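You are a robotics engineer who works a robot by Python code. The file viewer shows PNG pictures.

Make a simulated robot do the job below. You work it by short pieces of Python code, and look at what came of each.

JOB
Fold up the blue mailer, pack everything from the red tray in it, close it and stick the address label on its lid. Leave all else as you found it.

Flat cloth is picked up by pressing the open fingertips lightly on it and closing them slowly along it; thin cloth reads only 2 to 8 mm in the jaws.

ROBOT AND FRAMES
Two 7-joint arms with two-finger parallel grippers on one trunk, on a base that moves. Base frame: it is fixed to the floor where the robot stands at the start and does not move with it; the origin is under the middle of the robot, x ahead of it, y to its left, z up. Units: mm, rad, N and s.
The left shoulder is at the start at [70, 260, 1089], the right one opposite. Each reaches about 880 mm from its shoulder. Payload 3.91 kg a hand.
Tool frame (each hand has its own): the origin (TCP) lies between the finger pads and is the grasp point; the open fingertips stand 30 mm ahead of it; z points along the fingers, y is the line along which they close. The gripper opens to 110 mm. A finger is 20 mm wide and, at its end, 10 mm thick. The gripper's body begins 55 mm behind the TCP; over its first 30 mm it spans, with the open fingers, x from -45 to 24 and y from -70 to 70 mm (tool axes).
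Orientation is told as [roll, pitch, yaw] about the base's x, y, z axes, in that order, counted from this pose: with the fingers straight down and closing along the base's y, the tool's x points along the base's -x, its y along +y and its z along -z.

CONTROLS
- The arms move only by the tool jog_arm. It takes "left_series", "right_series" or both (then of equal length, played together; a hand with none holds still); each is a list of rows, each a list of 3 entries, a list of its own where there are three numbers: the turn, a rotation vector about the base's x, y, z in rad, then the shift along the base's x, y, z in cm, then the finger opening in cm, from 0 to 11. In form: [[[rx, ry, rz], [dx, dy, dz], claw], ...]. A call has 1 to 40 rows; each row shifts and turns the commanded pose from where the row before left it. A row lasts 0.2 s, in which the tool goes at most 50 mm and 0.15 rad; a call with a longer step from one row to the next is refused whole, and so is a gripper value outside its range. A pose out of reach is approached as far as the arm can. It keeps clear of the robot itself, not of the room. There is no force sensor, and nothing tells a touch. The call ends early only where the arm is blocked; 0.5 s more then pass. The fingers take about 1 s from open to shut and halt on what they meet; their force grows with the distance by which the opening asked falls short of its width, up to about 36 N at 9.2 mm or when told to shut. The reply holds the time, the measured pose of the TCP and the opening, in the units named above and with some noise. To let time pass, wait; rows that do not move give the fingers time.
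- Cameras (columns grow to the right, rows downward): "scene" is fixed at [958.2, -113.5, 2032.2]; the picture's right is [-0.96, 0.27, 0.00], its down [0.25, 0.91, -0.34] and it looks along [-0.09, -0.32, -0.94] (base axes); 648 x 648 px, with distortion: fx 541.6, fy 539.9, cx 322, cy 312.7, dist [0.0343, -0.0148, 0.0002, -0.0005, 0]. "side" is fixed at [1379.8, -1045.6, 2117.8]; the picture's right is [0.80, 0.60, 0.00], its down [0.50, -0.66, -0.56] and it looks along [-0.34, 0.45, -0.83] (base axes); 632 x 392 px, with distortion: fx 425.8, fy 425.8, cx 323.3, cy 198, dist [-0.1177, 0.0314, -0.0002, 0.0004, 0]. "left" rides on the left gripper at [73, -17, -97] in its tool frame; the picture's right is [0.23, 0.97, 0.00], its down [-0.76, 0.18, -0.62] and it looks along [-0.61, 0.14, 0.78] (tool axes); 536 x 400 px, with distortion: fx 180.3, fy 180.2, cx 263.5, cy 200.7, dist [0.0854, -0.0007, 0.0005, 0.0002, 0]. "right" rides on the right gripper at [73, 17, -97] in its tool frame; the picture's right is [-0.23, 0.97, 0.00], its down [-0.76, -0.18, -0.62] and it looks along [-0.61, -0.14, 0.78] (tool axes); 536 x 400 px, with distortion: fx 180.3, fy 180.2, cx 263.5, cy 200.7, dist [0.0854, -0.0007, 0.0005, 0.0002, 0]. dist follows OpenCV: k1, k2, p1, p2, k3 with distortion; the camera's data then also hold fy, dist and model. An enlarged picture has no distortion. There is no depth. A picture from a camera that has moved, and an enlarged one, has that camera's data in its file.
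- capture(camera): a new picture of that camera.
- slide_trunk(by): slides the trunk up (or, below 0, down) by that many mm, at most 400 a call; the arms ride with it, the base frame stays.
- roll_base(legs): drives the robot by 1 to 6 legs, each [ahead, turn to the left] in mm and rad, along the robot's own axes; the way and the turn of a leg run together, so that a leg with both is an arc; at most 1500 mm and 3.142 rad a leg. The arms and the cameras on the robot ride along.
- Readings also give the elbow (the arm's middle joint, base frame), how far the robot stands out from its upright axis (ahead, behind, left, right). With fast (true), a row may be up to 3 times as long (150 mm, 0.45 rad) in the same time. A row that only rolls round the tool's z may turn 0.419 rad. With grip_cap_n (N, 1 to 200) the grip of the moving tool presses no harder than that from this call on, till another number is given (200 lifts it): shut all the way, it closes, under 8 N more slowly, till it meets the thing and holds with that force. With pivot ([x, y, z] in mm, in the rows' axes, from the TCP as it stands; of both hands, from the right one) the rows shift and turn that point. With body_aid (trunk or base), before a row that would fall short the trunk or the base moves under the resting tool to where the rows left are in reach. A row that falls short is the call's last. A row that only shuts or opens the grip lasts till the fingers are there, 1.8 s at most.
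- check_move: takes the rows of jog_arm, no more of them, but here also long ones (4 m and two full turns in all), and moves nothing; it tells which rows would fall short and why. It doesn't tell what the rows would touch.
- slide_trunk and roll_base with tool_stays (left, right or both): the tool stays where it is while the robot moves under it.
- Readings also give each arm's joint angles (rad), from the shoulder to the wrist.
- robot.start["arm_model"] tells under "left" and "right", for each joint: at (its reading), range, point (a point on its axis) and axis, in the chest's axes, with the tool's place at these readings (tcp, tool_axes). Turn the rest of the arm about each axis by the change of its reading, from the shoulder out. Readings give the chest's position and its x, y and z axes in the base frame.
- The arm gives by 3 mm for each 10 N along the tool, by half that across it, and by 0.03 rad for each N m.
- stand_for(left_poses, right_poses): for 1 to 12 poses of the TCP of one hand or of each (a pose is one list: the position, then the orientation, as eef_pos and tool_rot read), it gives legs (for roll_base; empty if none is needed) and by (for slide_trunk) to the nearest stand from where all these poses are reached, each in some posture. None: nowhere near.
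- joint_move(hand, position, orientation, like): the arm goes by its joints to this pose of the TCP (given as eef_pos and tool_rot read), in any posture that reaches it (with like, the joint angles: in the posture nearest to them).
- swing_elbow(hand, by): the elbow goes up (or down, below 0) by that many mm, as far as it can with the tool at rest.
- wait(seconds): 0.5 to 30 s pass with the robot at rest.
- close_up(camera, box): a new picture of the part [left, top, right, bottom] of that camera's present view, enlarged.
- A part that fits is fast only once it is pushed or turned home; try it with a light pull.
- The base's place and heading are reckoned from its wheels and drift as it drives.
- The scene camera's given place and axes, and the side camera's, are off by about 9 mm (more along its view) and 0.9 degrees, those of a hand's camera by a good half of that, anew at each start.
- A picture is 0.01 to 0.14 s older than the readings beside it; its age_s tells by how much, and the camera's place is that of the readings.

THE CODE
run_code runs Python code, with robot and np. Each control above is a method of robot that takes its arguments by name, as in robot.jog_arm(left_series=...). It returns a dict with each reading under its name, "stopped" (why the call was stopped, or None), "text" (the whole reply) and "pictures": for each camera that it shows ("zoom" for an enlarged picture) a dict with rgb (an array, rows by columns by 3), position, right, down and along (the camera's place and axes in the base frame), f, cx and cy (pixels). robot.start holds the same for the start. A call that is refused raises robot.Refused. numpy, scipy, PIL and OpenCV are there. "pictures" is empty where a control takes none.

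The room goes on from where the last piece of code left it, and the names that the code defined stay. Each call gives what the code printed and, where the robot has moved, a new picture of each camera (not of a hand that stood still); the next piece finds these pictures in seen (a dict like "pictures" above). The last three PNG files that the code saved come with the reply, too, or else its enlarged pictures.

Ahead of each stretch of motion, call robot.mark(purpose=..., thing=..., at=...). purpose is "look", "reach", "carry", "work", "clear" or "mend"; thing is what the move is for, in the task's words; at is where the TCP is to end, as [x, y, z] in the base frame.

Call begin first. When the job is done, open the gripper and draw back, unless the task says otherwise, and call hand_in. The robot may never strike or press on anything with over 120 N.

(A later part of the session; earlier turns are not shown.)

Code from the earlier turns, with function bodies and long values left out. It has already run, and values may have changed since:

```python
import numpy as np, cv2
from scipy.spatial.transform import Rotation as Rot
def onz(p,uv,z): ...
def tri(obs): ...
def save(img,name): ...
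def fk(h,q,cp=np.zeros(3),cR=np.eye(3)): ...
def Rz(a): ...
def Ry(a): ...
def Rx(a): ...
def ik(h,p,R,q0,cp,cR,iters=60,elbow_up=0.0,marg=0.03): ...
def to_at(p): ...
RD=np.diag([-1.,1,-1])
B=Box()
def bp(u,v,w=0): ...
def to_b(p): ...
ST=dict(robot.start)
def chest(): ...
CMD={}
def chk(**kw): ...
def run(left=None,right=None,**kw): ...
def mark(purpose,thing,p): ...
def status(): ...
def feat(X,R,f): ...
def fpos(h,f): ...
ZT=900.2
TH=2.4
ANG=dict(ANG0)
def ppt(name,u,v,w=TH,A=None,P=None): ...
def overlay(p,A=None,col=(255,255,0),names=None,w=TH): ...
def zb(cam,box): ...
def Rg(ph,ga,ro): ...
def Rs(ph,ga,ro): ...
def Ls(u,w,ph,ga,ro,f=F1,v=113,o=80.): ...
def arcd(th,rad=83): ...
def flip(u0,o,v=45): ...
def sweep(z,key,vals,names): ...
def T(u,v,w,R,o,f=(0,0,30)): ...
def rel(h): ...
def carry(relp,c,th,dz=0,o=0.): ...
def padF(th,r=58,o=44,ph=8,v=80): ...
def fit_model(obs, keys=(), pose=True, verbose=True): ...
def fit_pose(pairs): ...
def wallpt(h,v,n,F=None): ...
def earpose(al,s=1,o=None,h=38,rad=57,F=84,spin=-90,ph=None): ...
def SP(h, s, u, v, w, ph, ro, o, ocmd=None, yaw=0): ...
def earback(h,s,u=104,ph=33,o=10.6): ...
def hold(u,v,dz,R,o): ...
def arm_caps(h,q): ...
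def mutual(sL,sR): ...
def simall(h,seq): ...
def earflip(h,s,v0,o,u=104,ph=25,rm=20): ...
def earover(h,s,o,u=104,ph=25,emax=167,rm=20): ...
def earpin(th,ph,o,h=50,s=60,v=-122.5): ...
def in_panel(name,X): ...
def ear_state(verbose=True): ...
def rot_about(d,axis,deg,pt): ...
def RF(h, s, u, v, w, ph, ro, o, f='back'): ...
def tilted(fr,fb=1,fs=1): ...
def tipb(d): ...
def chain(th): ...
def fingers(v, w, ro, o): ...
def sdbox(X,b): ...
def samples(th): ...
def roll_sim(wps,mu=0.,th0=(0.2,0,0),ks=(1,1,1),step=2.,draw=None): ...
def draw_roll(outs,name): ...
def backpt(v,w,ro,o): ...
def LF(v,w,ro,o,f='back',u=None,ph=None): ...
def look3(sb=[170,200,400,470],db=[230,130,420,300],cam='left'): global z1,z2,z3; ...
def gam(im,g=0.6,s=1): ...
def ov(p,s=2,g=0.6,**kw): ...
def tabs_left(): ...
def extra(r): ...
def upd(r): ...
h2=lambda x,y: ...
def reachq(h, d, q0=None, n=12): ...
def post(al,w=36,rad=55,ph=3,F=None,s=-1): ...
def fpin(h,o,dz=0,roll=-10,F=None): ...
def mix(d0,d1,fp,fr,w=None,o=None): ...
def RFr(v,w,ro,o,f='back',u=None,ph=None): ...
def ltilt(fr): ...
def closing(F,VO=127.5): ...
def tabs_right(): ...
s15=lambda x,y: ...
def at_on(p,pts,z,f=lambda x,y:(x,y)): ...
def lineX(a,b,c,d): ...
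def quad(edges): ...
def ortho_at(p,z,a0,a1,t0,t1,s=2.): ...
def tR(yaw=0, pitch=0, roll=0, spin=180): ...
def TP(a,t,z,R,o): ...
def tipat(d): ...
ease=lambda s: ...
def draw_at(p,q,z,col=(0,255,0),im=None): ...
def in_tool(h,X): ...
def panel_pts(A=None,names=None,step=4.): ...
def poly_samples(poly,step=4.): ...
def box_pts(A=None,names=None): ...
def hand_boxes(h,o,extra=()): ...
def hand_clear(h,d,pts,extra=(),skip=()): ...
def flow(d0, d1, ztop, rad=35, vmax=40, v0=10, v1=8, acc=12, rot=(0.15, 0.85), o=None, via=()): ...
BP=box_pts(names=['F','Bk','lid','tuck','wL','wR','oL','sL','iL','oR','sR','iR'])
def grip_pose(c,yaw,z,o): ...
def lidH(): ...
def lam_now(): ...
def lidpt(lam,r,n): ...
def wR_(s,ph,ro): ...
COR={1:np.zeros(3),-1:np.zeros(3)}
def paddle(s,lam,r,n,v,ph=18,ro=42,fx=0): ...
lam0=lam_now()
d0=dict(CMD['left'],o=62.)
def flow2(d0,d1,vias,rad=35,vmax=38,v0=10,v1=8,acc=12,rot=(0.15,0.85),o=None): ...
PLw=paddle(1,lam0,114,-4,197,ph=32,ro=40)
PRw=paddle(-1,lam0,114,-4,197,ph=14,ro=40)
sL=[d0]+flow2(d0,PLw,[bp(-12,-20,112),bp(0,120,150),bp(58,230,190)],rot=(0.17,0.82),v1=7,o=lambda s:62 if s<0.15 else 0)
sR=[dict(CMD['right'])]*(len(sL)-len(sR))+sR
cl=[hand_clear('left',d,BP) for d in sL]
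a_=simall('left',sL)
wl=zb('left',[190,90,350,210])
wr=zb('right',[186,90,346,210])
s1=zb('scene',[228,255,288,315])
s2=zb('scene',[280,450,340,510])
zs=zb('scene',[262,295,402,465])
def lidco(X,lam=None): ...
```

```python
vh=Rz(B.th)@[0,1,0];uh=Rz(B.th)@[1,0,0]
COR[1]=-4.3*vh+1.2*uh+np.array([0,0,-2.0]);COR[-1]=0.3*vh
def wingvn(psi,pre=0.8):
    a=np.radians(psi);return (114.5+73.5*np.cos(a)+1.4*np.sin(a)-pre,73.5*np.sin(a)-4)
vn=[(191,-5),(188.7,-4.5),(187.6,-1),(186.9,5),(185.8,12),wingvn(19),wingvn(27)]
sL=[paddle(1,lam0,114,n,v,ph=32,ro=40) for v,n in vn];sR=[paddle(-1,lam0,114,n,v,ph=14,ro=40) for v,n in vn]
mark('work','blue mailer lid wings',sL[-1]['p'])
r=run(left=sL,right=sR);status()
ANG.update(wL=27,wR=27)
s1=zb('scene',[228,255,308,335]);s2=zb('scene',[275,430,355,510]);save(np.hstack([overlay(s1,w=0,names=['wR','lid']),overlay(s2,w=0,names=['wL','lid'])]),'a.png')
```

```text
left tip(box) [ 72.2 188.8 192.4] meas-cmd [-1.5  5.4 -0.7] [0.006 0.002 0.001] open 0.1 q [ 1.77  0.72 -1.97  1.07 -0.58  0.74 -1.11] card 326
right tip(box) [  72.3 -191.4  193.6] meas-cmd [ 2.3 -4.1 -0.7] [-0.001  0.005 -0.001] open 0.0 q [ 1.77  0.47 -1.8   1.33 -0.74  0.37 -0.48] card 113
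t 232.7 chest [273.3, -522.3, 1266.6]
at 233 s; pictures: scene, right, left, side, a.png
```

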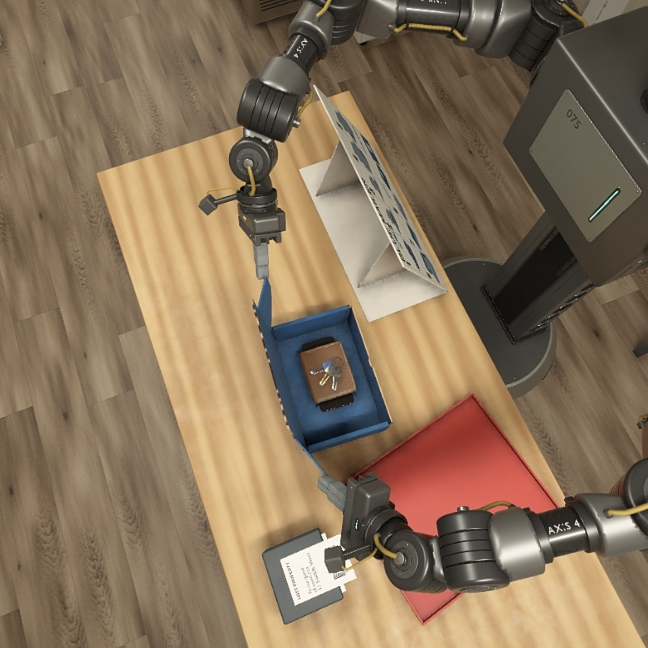

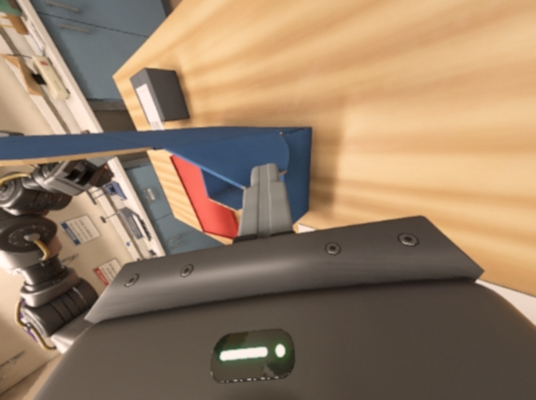

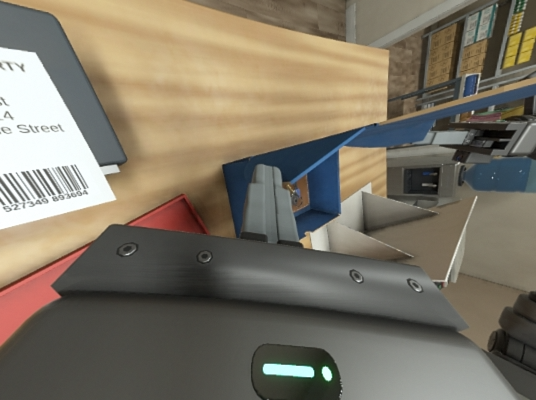

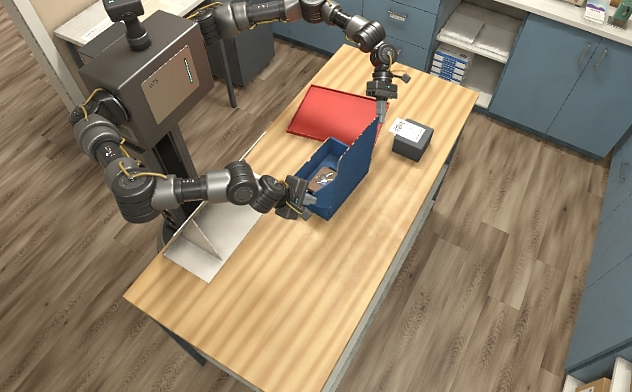

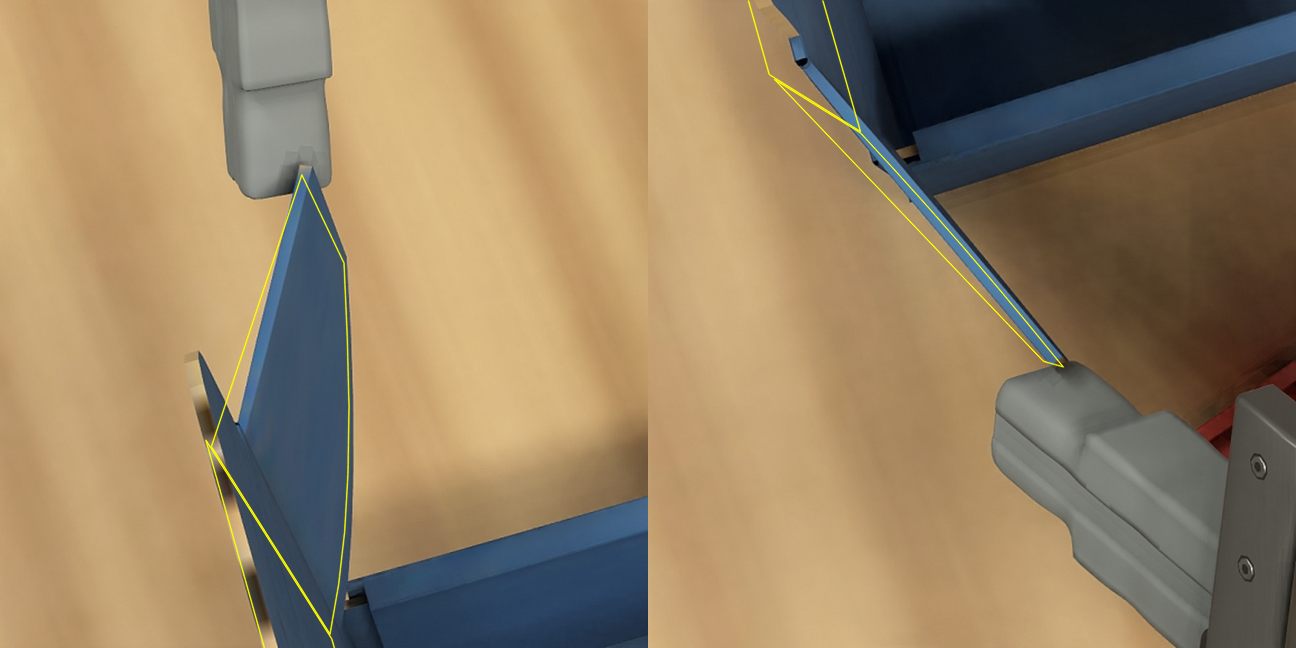

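```python
ps=[35,45,56,67,78,88]
vn=[wingvn(p,3.3) for p in ps]+[(109,69.5),(104.5,69.5)]
phL=np.linspace(32,20,len(vn))
sL=[paddle(1,lam0,114,n,v,ph=p,ro=40) for (v,n),p in zip(vn,phL)];sR=[paddle(-1,lam0,114,n,v,ph=14,ro=40) for v,n in vn]
BPt=box_pts(names=['tuck','lid','sL','sR','oL','oR'])
print([hand_clear('left',d,BPt) for d in sL[-3:]],[hand_clear('right',d,BPt) for d in sR[-3:]],mutual(sL,sR)[-1],simall('right',sR)[0])
r=run(left=sL,right=sR);status()
ANG.update(wL=98,wR=98)
s1=zb('scene',[240,285,410,475]);save(cv2.resize(overlay(s1,w=0,names=['wR','wL','lid','tuck','sL','sR','F']),None,fx=1.5,fy=1.5,interpolation=cv2.INTER_CUBIC),'a.png')
s2=zb('side',[280,110,400,225]);save(cv2.resize(overlay(s2,w=0,names=['wR','wL','lid','tuck','sL','sR','F','Bk']),None,fx=2,fy=2,interpolation=cv2.INTER_CUBIC),'b.png')
```

```text
[(53, 'f-', 'lid'), (52, 'f-', 'lid'), (52, 'f-', 'lid')] [(57, 'f+', 'lid'), (55, 'f+', 'lid'), (55, 'f+', 'lid')] 195 [113, 114, 114, 114, 114, 113, 113, 113]
left tip(box) [ 30.2 110.  197.4] meas-cmd [-2.1  2.   1.1] [0.    0.002 0.003] open 0.1 q [ 1.81  0.68 -1.92  1.27 -0.72  0.65 -0.9 ] card 246
right tip(box) [  30.8 -111.4  198. ] meas-cmd [ 0.5  0.5 -0.1] [0.    0.004 0.001] open 0.0 q [ 1.76  0.36 -1.75  1.44 -0.73  0.22 -0.32] card 116
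t 234.7 chest [273.7, -522.7, 1272.5]
at 235 s; pictures: scene, right, left, side, a.png, b.png
```

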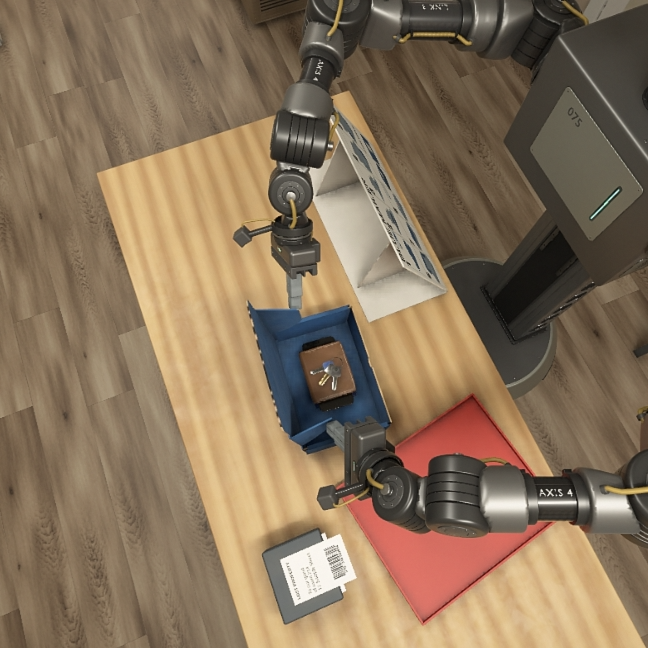

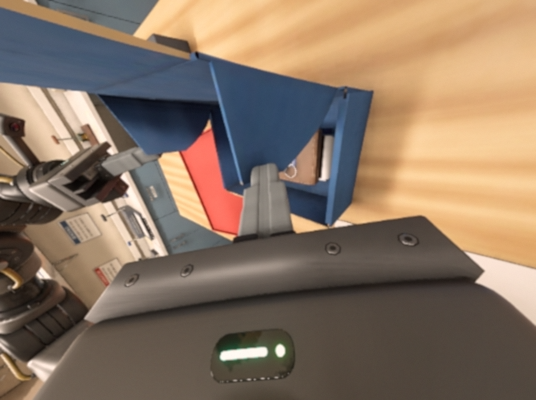

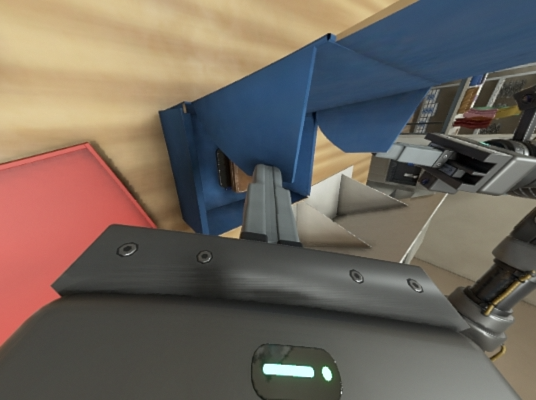

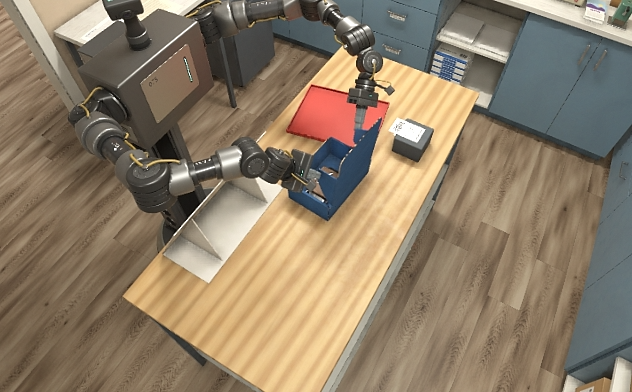

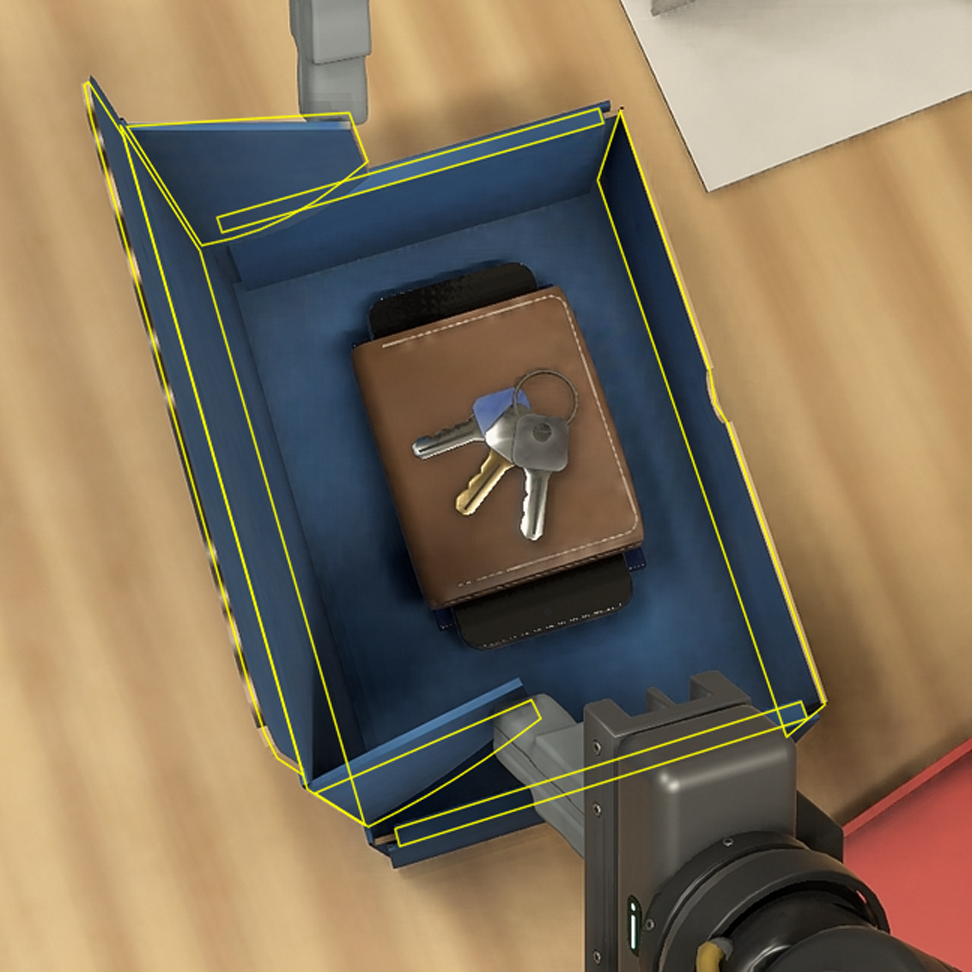

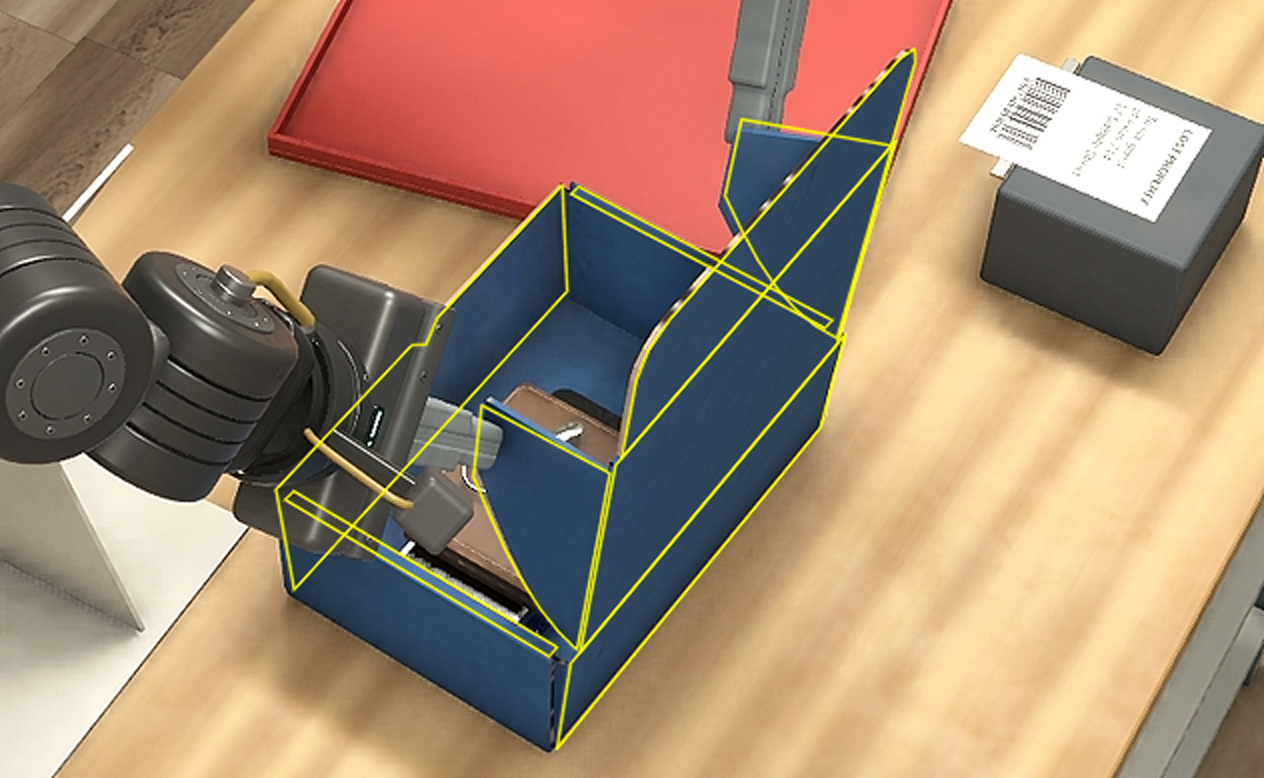

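```python
C0={}
for h,s in (('left',1),('right',-1)):
    C0[s]=lidco(CMD[h]['p']+CMD[h]['R']@[9,s*10,30]-COR[s],lam0);print(h,C0[s])
def lower(s,lam):
    fr=(lam-lam0)/(50-lam0);ph={1:20-10*fr,-1:14-9*fr}[s];sh=min(1,fr*3)*2.5
    return paddle(s,lam,C0[s][0]-sh,C0[s][1]-0.5*sh,104.5+2.5*min(1,fr*2),ph=ph,ro=40,fx=9)
for lam in (40,45,50,53,56,58):
    print(lam,[to_b(lower(s,lam)['p']+lower(s,lam)['R']@[-9,-s*10,30]-COR[s]).round(1) for s in (1,-1)])
lams=[-1,6,14,23,32,40,46,50]
sL=[lower(1,l) for l in lams];sR=[lower(-1,l) for l in lams]
for l,a,b in zip(lams,sL,sR):
    P=box_pts({'lid':l+90-ANG['Bk']},names=['tuck','lid','sL','sR','oL','oR','F']);print(l,hand_clear('left',a,P),hand_clear('right',b,P))
print(simall('right',sR),simall('left',sL),mutual(sL,sR))
```

```text
left [117.8  61.4 104.5]
right [ 117.    61.  -104.5]
40 [array([-47.6, 122.3, 117.8]), array([ -48.2, -122.3,  118.9])]
45 [array([-51.8, 122.3, 107.4]), array([ -52.3, -122.3,  108.5])]
50 [array([-54.9, 122.3,  96.7]), array([ -55.4, -122.3,   97.9])]
53 [array([-56.4, 122.3,  90.2]), array([ -56.8, -122.3,   91.4])]
56 [array([-57.5, 122.3,  83.6]), array([ -57.9, -122.3,   84.8])]
58 [array([-58. , 122.3,  79.1]), array([ -58.4, -122.3,   80.5])]
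-1 (53, 'f-', 'lid') (55, 'f+', 'lid')
6 (55, 'f-', 'lid') (55, 'body', 'tuck')
14 (48, 'body', 'tuck') (39, 'body', 'tuck')
23 (30, 'body', 'tuck') (22, 'body', 'tuck')
32 (14, 'body', 'tuck') (10, 'body', 'tuck')
40 (5, 'body', 'tuck') (9, 'body', 'tuck')
46 (5, 'body', 'tuck') (9, 'body', 'tuck')
50 (5, 'body', 'tuck') (9, 'body', 'tuck')
([111, 99, 85, 71, 59, 50, 45, 43], 0, array([ 1.6 ,  0.42, -1.77,  1.65, -0.68,  0.1 , -0.23])) ([239, 232, 226, 222, 221, 223, 225, 226], 0, array([ 1.68,  0.78, -1.93,  1.47, -0.71,  0.57, -0.84])) [195, 197, 198, 200, 200, 200, 200, 200]
at 235 s; pictures: none, as the robot has not moved
```

```python
def lower(s,lam):
    fr=min(1,(lam-lam0)/(50-lam0));ph={1:20-12*fr,-1:14-12*fr}[s];sh=min(1,fr*3)*2.5
    return paddle(s,lam,C0[s][0]-sh,C0[s][1]-0.5*sh,104.5+2.5*min(1,fr*2),ph=ph,ro=40+3*min(1,fr*1.5),fx=9)
lams=[-1,6,14,23,32,40,46]
sL=[lower(1,l) for l in lams];sR=[lower(-1,l) for l in lams]
print(simall('right',sR+[lower(-1,58)]))
mark('work','blue mailer lid',sL[-1]['p'])
r=run(left=sL,right=sR);status()
ANG.update(lid=46+90-ANG['Bk'],wL=99,wR=99)
def lookbox(names=('wR','wL','lid','tuck','sL','sR','F','Bk'),hand=None):
    global s1,s2
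    s1=zb('scene',[240,285,410,475]);save(cv2.resize(overlay(s1,w=0,names=names),None,fx=1.5,fy=1.5,interpolation=cv2.INTER_CUBIC),'a.png')
    s2=zb('side',[280,110,400,225]);save(cv2.resize(overlay(s2,w=0,names=names),None,fx=2,fy=2,interpolation=cv2.INTER_CUBIC),'b.png')
lookbox()
wl=zb('left',[120,20,400,230]);wr=zb('right',[136,20,416,230]);save(np.hstack([gam(wl['rgb'],.8),gam(wr['rgb'],.8)]),'c.png')
```

```text
([112, 100, 87, 74, 63, 54, 45, 24], 0, array([ 1.54,  0.44, -1.76,  1.61, -0.64,  0.14, -0.26]))
left tip(box) [-44.6 114.1 112.6] meas-cmd [-1.   4.2  1.4] [-0.003 -0.002  0.   ] open 0.1 q [ 1.7   0.78 -1.95  1.43 -0.68  0.66 -0.84] card 228
right tip(box) [ -45.1 -113.7  114.8] meas-cmd [-0.2  0.2  1.1] [ 0.003  0.003 -0.004] open 0.0 q [ 1.59  0.44 -1.75  1.63 -0.65  0.16 -0.22] card 45
t 236.4 chest [273.6, -522.9, 1269.7]
at 236 s; pictures: scene, right, left, side, a.png, b.png, c.png
```

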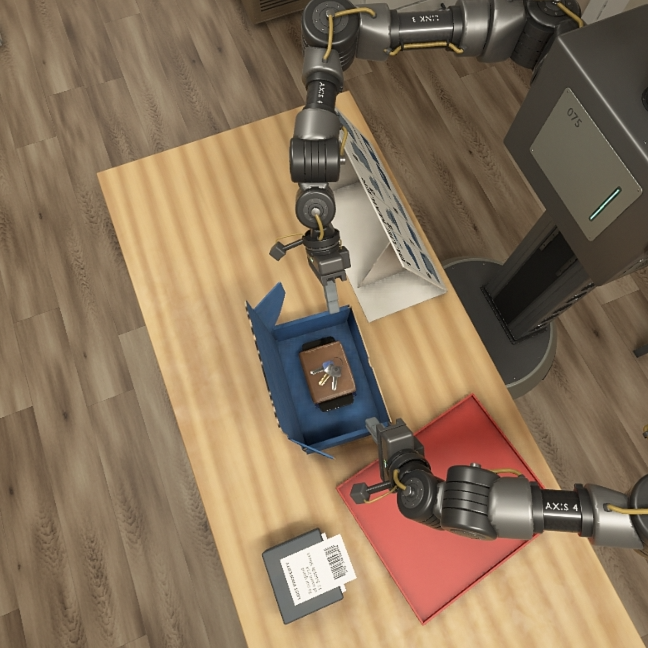

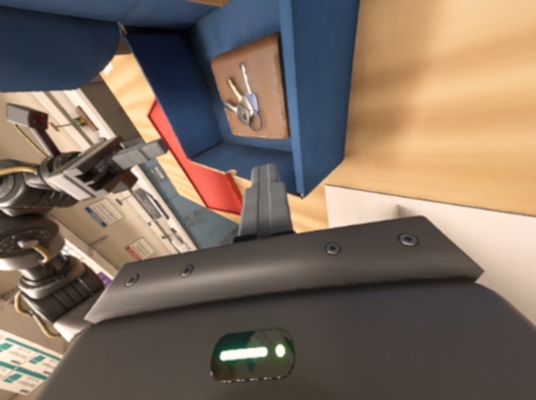

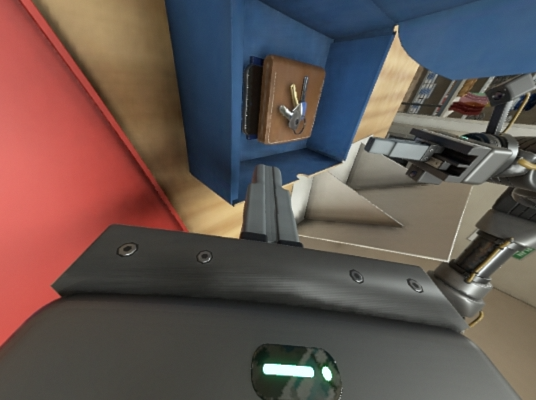

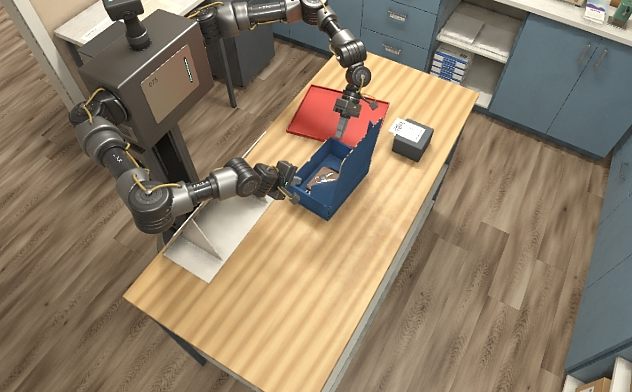

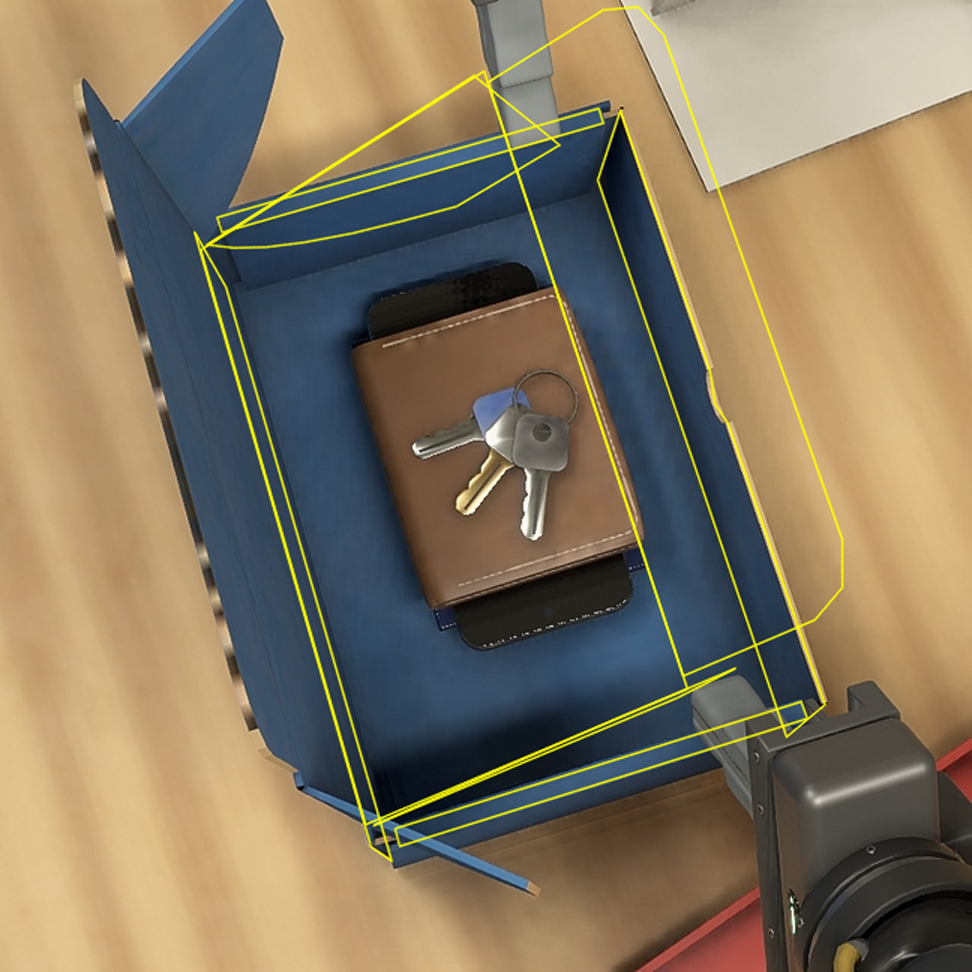

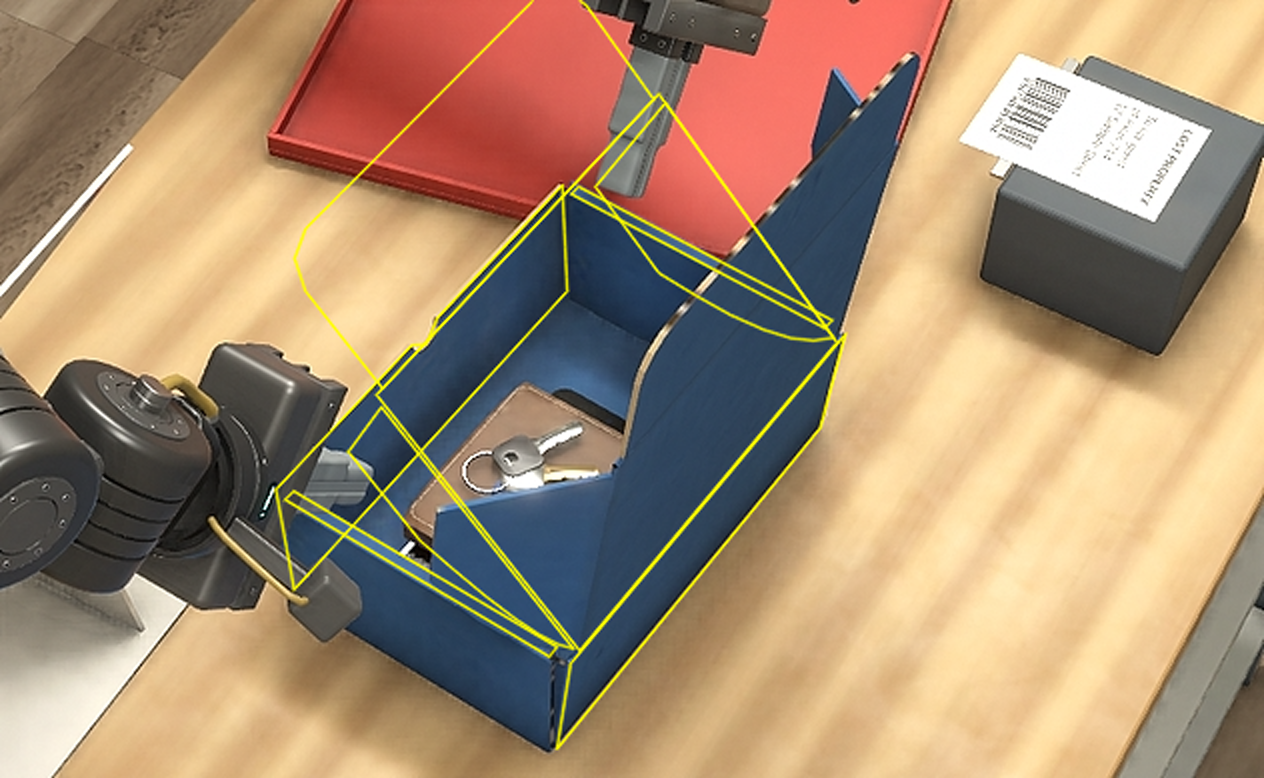

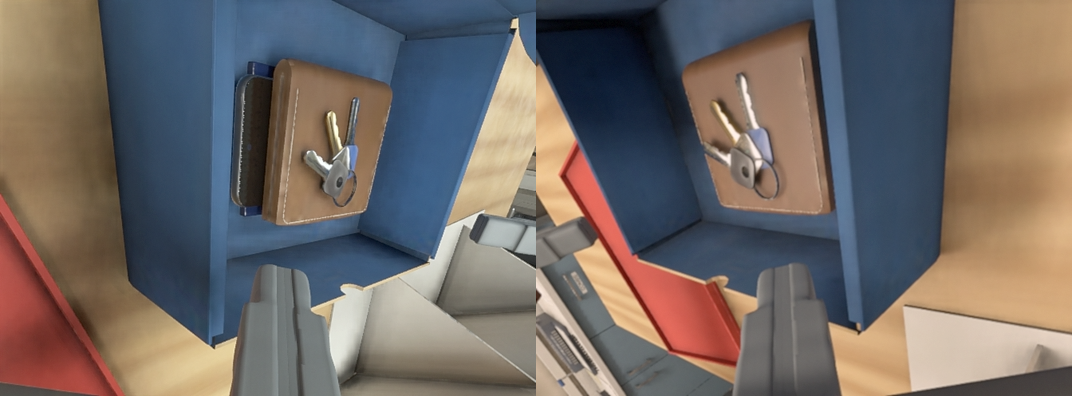

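```python
ANG.update(lid=-0.8,wL=49,wR=49)
obs=[(s1,'wL',291,188,TH/2,s15(534,889)),(s1,'wR',234,-188,TH,s15(282,38)),(s1,'wR',317,-114.5,TH/2,s15(122,124)),(s1,'wL',317,114.5,TH/2,s15(303,784)),
 (s2,'wR',291,-188,TH/2,h2(438,510)),(s2,'wL',291,188,TH/2,h2(835,70)),(s2,'wR',317,-114.5,TH/2,h2(613,473)),(s2,'wR',234,-188,TH/2,h2(431,572))]
fit_model(obs,['lid','wL','wR'],pose=False)
lam0=lam_now();print(lam0)
def wingframe(s,lam,psi):
    l=np.radians(lam);a=np.radians(psi);er=Rz(B.th)@[-np.sin(l),0,np.cos(l)];en=Rz(B.th)@[-np.cos(l),0,-np.sin(l)];v=s*vh
    H=lidH();O=bp(H[0],s*114.5,H[1]);return O,er,np.cos(a)*v+np.sin(a)*en,np.sin(a)*v-np.cos(a)*en
def wpinch(lam,psi,o,de=30,r=96,sd=46,back=0,dz=0):
    O,er,es,eo=wingframe(1,lam,psi);d=np.radians(de);z=-np.cos(d)*er-np.sin(d)*es;x=-np.cos(d)*es+np.sin(d)*er;R=np.c_[x,np.cross(z,x),z]
    return dict(p=O+r*er+sd*es-z*(30+back)+CL+[0,0,dz],R=R,o=float(o))
CL=-3.2*vh+0.8*uh+np.array([0,0,-1.2])
def PB(lam,pl,pr,tuck=0,names=('tuck','lid','sL','sR','oL','oR','iL','iR','F')): return box_pts({'lid':lam+90-ANG['Bk'],'wL':pl,'wR':pr,'tuck':tuck},names=names)
for de in (22,27,32,38):
    print(de,[hand_clear('left',wpinch(l,p,o,de),PB(l,p,p)) for l,p,o in ((lam0,ANG['wL'],30),(lam0,70,3),(lam0,93,3),(48,93,3),(48,93,16))])
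```

```text
box [ 835.2 -435.7  900.2] 2.97 {'lid': -1.4, 'wL': 50.3, 'wR': 50.5} res [1.2 1.3 2.3 2.7 0.8 1.6 0.6 2.1]
-5.844919038174623
22 [(15, 'cam', 'tuck'), (14, 'cam', 'tuck'), (13, 'cam', 'tuck'), (14, 'cam', 'tuck'), (14, 'cam', 'tuck')]
27 [(26, 'cam', 'tuck'), (24, 'cam', 'tuck'), (22, 'cam', 'tuck'), (18, 'f-', 'sL'), (17, 'f-', 'sL')]
32 [(36, 'f-', 'lid'), (34, 'f-', 'lid'), (33, 'cam', 'tuck'), (18, 'f-', 'sL'), (17, 'f-', 'oL')]
38 [(36, 'f-', 'lid'), (35, 'f-', 'lid'), (35, 'f+', 'lid'), (17, 'body', 'F'), (17, 'body', 'F')]
at 236 s; pictures: none, as the robot has not moved
```

```python
DE=26;p0=ANG['wL']
G=wpinch(lam0,p0,30,DE);Gpre=wpinch(lam0,p0,30,DE,sd=100)
tipw=lambda d:d['p']+d['R'][:,2]*30
sL=flow2(CMD['left'],G,[tipw(wpinch(lam0,p0,30,DE,sd=112))],rad=28,rot=(0.03,0.68),v1=8,vmax=30)
def rpad(lam,psi,gap=0,ph=12):
    a=np.radians(psi);dn=5+5*np.clip((psi-50)/45,0,1);n=73.5*np.sin(a)-dn
    v=114.5+1.4*np.sin(a)+(73.5*np.cos(a) if psi<=90 else (n-9)/np.tan(a))
    return paddle(-1,lam,112,n,v+gap,ph=ph,ro=43)
RP=rpad(lam0,ANG['wR'],3)
sR=flow2(CMD['right'],RP,[bp(5,-190,175)],rot=(0,1),v1=8,vmax=22)
Pn=PB(lam0,p0,ANG['wR'],names=('tuck','lid','sL','sR','oL','oR','F','wL','wR'))
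print([hand_clear('left',d,Pn) for d in sL]);print([hand_clear('right',d,Pn) for d in sR])
fL=[wpinch(lam0,p,0,DE) for p in np.linspace(p0,93,8)[1:]];fR=[rpad(lam0,p,-0.8) for p in np.linspace(ANG['wR'],97,8)[1:]]
ls=[-2,4,11,18.5,26,33.5,41,46,48]
gL=[wpinch(l,93,0,DE,dz=-1.2) for l in ls];gR=[rpad(l,97,-0.8,ph=12-10*(l-lam0)/(48-lam0)) for l in ls]
print([hand_clear('right',d,PB(l,93,97)) for l,d in zip(ls,gR)]);print([hand_clear('left',d,PB(l,93,97)) for l,d in zip(ls,gL)])
print(simall('left',sL+fL+gL));print(simall('right',sR+fR+gR));chk(left=sL+fL+gL,right=sR+fR+gR);print(len(sL),len(sR))
print(tipb(gL[-1]),tipb(gR[-1]))
```

```text
[(21, 'f-', 'sL'), (37, 'f-', 'sL'), (45, 'F-', 'wL'), (34, 'f-', 'wL'), (26, 'f-', 'wL'), (24, 'f-', 'wL'), (19, 'f-', 'wL'), (12, 'f-', 'wL'), (12, 'F-', 'wL'), (12, 'F-', 'wL')]
[(30, 'f+', 'sR'), (46, 'f+', 'sR'), (47, 'f+', 'wR'), (37, 'f-', 'wR'), (29, 'f-', 'wR'), (18, 'f-', 'wR'), (7, 'f-', 'wR'), (2, 'f-', 'wR')]
[(49, 'f+', 'lid'), (51, 'f+', 'lid'), (38, 'body', 'tuck'), (25, 'body', 'tuck'), (17, 'body', 'tuck'), (15, 'body', 'tuck'), (15, 'body', 'tuck'), (15, 'body', 'tuck'), (13, 'f+', 'sR')]
[(19, 'cam', 'tuck'), (19, 'cam', 'tuck'), (20, 'cam', 'tuck'), (20, 'cam', 'tuck'), (20, 'cam', 'tuck'), (20, 'cam', 'tuck'), (21, 'cam', 'tuck'), (20, 'f-', 'iL'), (17, 'f-', 'sL')]
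([231, 236, 243, 250, 258, 266, 269, 266, 262, 261, 249, 238, 229, 220, 212, 206, 201, 191, 177, 163, 154, 150, 150, 151, 154, 155], 0, array([ 1.56,  0.59, -2.54,  2.03,  1.13, -1.18, -1.88]))
([52, 61, 70, 79, 88, 97, 104, 108, 108, 107, 107, 106, 106, 105, 105, 103, 99, 94, 85, 75, 64, 52, 44, 40], 0, array([ 1.58,  0.43, -1.76,  1.58, -0.65,  0.19, -0.25]))
left 26 rows; sim (np.float64(0.1), 150, array([ 1.56,  0.59, -2.54,  2.03,  1.13, -1.18, -1.88])) | every row is in reach
right 24 rows; sim (np.float64(0.0), 40, array([ 1.58,  0.43, -1.76,  1.58, -0.65,  0.19, -0.25])) | every row is in reach
10 8
[-13.7 108.9 112.1] [ -37.6 -115.5  105.8]
at 236 s; pictures: scene, side
```

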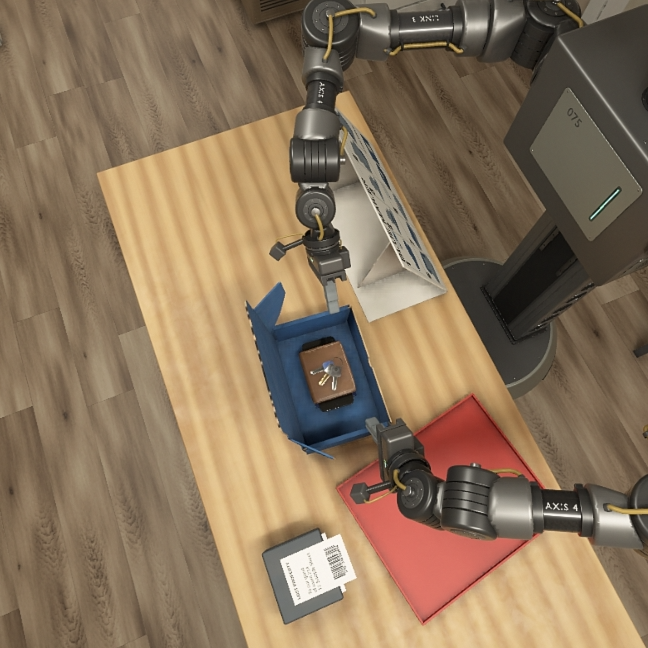

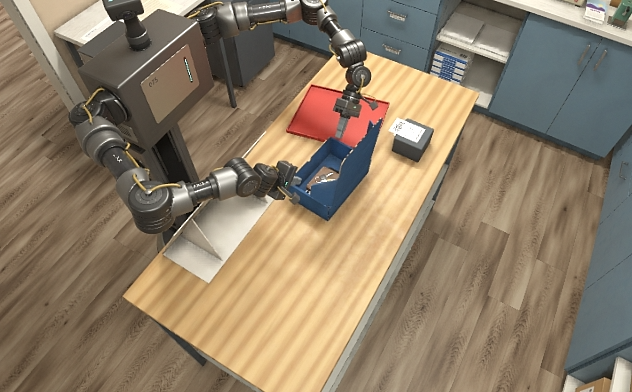

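```python
def track(h,seq,every=1):
    cp,cR=chest();q=np.array(ST[h+'_joint angles'])
    for i,s in enumerate(seq):
        q,e,er=ik(h,s['p'],s['R'],q,cp,cR,iters=25);p,R,P,A=fk(h,q,cp,cR)
        if i%every==0 or i==len(seq)-1: print(i,q.round(2),'elbow',to_at(P[3]).round(0),'wrist',to_at(P[5]).round(0),round(e+100*er,1))
track('left',sL+fL+gL)
print([j['range'] if isinstance(j,dict) else j for j in robot.start['arm_model']['left']['joints']] if 'joints' in robot.start['arm_model']['left'] else robot.start['arm_model']['left'])
```

```text
0 [ 1.74  0.75 -1.98  1.4  -0.71  0.67 -0.89] elbow [ 552.  -53. 1306.] wrist [ 797. -169. 1185.] 0.0
1 [ 1.8   0.72 -2.04  1.38 -0.74  0.66 -0.98] elbow [ 557.  -62. 1325.] wrist [ 804. -171. 1205.] 0.0
2 [ 1.86  0.69 -2.09  1.36 -0.77  0.65 -1.08] elbow [ 560.  -71. 1343.] wrist [ 809. -175. 1225.] 0.0
3 [ 1.91  0.66 -2.14  1.35 -0.79  0.64 -1.17] elbow [ 562.  -80. 1359.] wrist [ 813. -178. 1243.] 0.0
4 [ 1.96  0.63 -2.19  1.34 -0.81  0.62 -1.26] elbow [ 563.  -88. 1375.] wrist [ 815. -182. 1260.] 0.0
5 [ 2.    0.61 -2.23  1.34 -0.81  0.59 -1.34] elbow [ 563.  -96. 1389.] wrist [ 816. -186. 1275.] 0.0
6 [ 2.04  0.57 -2.26  1.32 -0.81  0.55 -1.42] elbow [ 565. -108. 1400.] wrist [ 821. -195. 1287.] 0.0
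7 [ 2.01  0.5  -2.27  1.23 -0.81  0.58 -1.44] elbow [ 579. -131. 1399.] wrist [ 839. -211. 1290.] 0.0
8 [ 1.99  0.44 -2.27  1.15 -0.8   0.61 -1.43] elbow [ 591. -152. 1394.] wrist [ 854. -227. 1288.] 0.0
9 [ 1.97  0.4  -2.28  1.1  -0.8   0.63 -1.44] elbow [ 598. -164. 1390.] wrist [ 863. -235. 1287.] 0.0
10 [ 1.98  0.42 -2.24  1.16 -0.83  0.54 -1.32] elbow [ 595. -160. 1393.] wrist [ 853. -247. 1288.] 0.0
11 [ 1.98  0.42 -2.2   1.22 -0.86  0.45 -1.2 ] elbow [ 594. -159. 1396.] wrist [ 844. -259. 1289.] 0.0
12 [ 1.99  0.42 -2.18  1.26 -0.9   0.38 -1.08] elbow [ 593. -160. 1397.] wrist [ 837. -272. 1289.] 0.0
13 [ 1.99  0.41 -2.16  1.29 -0.93  0.32 -0.96] elbow [ 595. -165. 1399.] wrist [ 830. -286. 1290.] 0.0
14 [ 1.99  0.39 -2.14  1.31 -0.97  0.27 -0.84] elbow [ 597. -172. 1401.] wrist [ 826. -300. 1290.] 0.0
15 [ 1.99  0.36 -2.13  1.31 -1.02  0.23 -0.72] elbow [ 600. -182. 1402.] wrist [ 823. -315. 1290.] 0.0
16 [ 1.98  0.33 -2.12  1.31 -1.06  0.2  -0.61] elbow [ 604. -195. 1402.] wrist [ 822. -330. 1290.] 0.0
17 [ 1.99  0.38 -2.1   1.43 -1.03  0.08 -0.55] elbow [ 598. -175. 1401.] wrist [ 801. -328. 1281.] 0.0
18 [ 1.99  0.45 -2.09  1.6  -0.98 -0.1  -0.47] elbow [ 589. -151. 1398.] wrist [ 771. -326. 1265.] 0.0
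19 [ 1.97  0.51 -2.1   1.76 -0.92 -0.31 -0.41] elbow [ 583. -130. 1390.] wrist [ 738. -323. 1243.] 0.0
20 [ 1.94  0.55 -2.12  1.89 -0.86 -0.54 -0.38] elbow [ 579. -114. 1377.] wrist [ 706. -320. 1216.] 0.0
21 [ 1.89  0.59 -2.15  1.99 -0.78 -0.77 -0.39] elbow [ 577. -102. 1357.] wrist [ 677. -317. 1184.] 0.0
22 [ 1.81  0.63 -2.18  2.06 -0.59 -1.   -0.53] elbow [ 574.  -87. 1330.] wrist [ 653. -315. 1149.] 0.0
23 [ 1.77  0.64 -2.4   2.09  0.06 -1.18 -0.99] elbow [ 574.  -82. 1309.] wrist [ 634. -313. 1111.] 0.0
24 [ 1.64  0.61 -2.54  2.06  0.87 -1.2  -1.64] elbow [ 582.  -90. 1265.] wrist [ 624. -312. 1084.] 0.1
25 [ 1.56  0.59 -2.54  2.03  1.13 -1.18 -1.88] elbow [ 584.  -95. 1240.] wrist [ 621. -312. 1073.] 0.0
{'at': [2.2698, -0.28833, -2.41152, 0.77405, -1.45578, 1.18455, 2.38621], 'range': [[-1.15192, 2.96706], [-0.40143, 2.56563], [-2.56563, 2.56563], [0.03491, 2.51327], [-1.46608, 1.46608], [-2.00713, 2.00713], [-3.00197, 3.00197]], 'point': [[69.8, 188.0, 0.0], [69.8, 260.4, 0.0], [153.1, 228.1, 70.1], [357.9, 133.0, 212.1], [542.4, -9.9, 230.9], [594.7, 39.3, 201.7], [594.7, 39.3, 146.7]], 'axis': [[0.0, -1.0, 0.0002], [-0.6436, 0.0002, 0.7654], [-0.7338, 0.2842, -0.6171], [0.5914, 0.7142, -0.3743], [-0.2739, -0.2586, -0.9263], [-0.6855, 0.728, -0.0006], [-0.0005, 0.0004, 1.0]], 'slides': [False, False, False, False, False, False, False], 'tcp': [594.8, 39.2, 11.7], 'tool_axes': [[-1.0, 0.0001, -0.0005], [0.0001, 1.0, -0.0004], [0.0005, -0.0004, -1.0]]}
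at 236 s; pictures: none, as the robot has not moved
```

```python
DE=23
G=wpinch(lam0,p0,30,DE)
sL=flow2(CMD['left'],G,[tipw(wpinch(lam0,p0,30,DE,sd=112))],rad=28,rot=(0.03,0.68),v1=8,vmax=30)
cl=[hand_clear('left',d,Pn) for d in sL];print(cl);assert min(c[0] for c in cl)>8
sR=[dict(CMD['right'])]*2+sR
mark('mend','blue mailer lid wings',G['p'])
r=run(left=sL,right=sR);status()
lookbox()
wl=zb('left',[150,50,390,230]);wr=zb('right',[146,50,386,230]);save(np.hstack([overlay(wl,w=TH/2,names=['wL']),overlay(wr,w=TH/2,names=['wR'])]),'c.png')
```

```text
[(21, 'f-', 'sL'), (38, 'f-', 'sL'), (45, 'F-', 'wL'), (34, 'f-', 'wL'), (26, 'f-', 'wL'), (24, 'f-', 'wL'), (19, 'f-', 'wL'), (12, 'f-', 'wL'), (12, 'F-', 'wL'), (12, 'F-', 'wL')]
left tip(box) [ 63.5 142.3 184. ] meas-cmd [0.6 1.6 1.6] [-0.001  0.002  0.003] open 29.7 q [ 1.94  0.35 -2.22  0.99 -0.94  0.66 -1.53] card 262
right tip(box) [  49.6 -172.5  195.2] meas-cmd [ 0.7 -0.1  0.8] [-0.    -0.     0.002] open 0.0 q [ 1.74  0.48 -1.75  1.41 -0.71  0.35 -0.43] card 106
t 239.1 chest [274.1, -522.6, 1269.2]
at 239 s; pictures: scene, right, left, side, a.png, b.png, c.png
```

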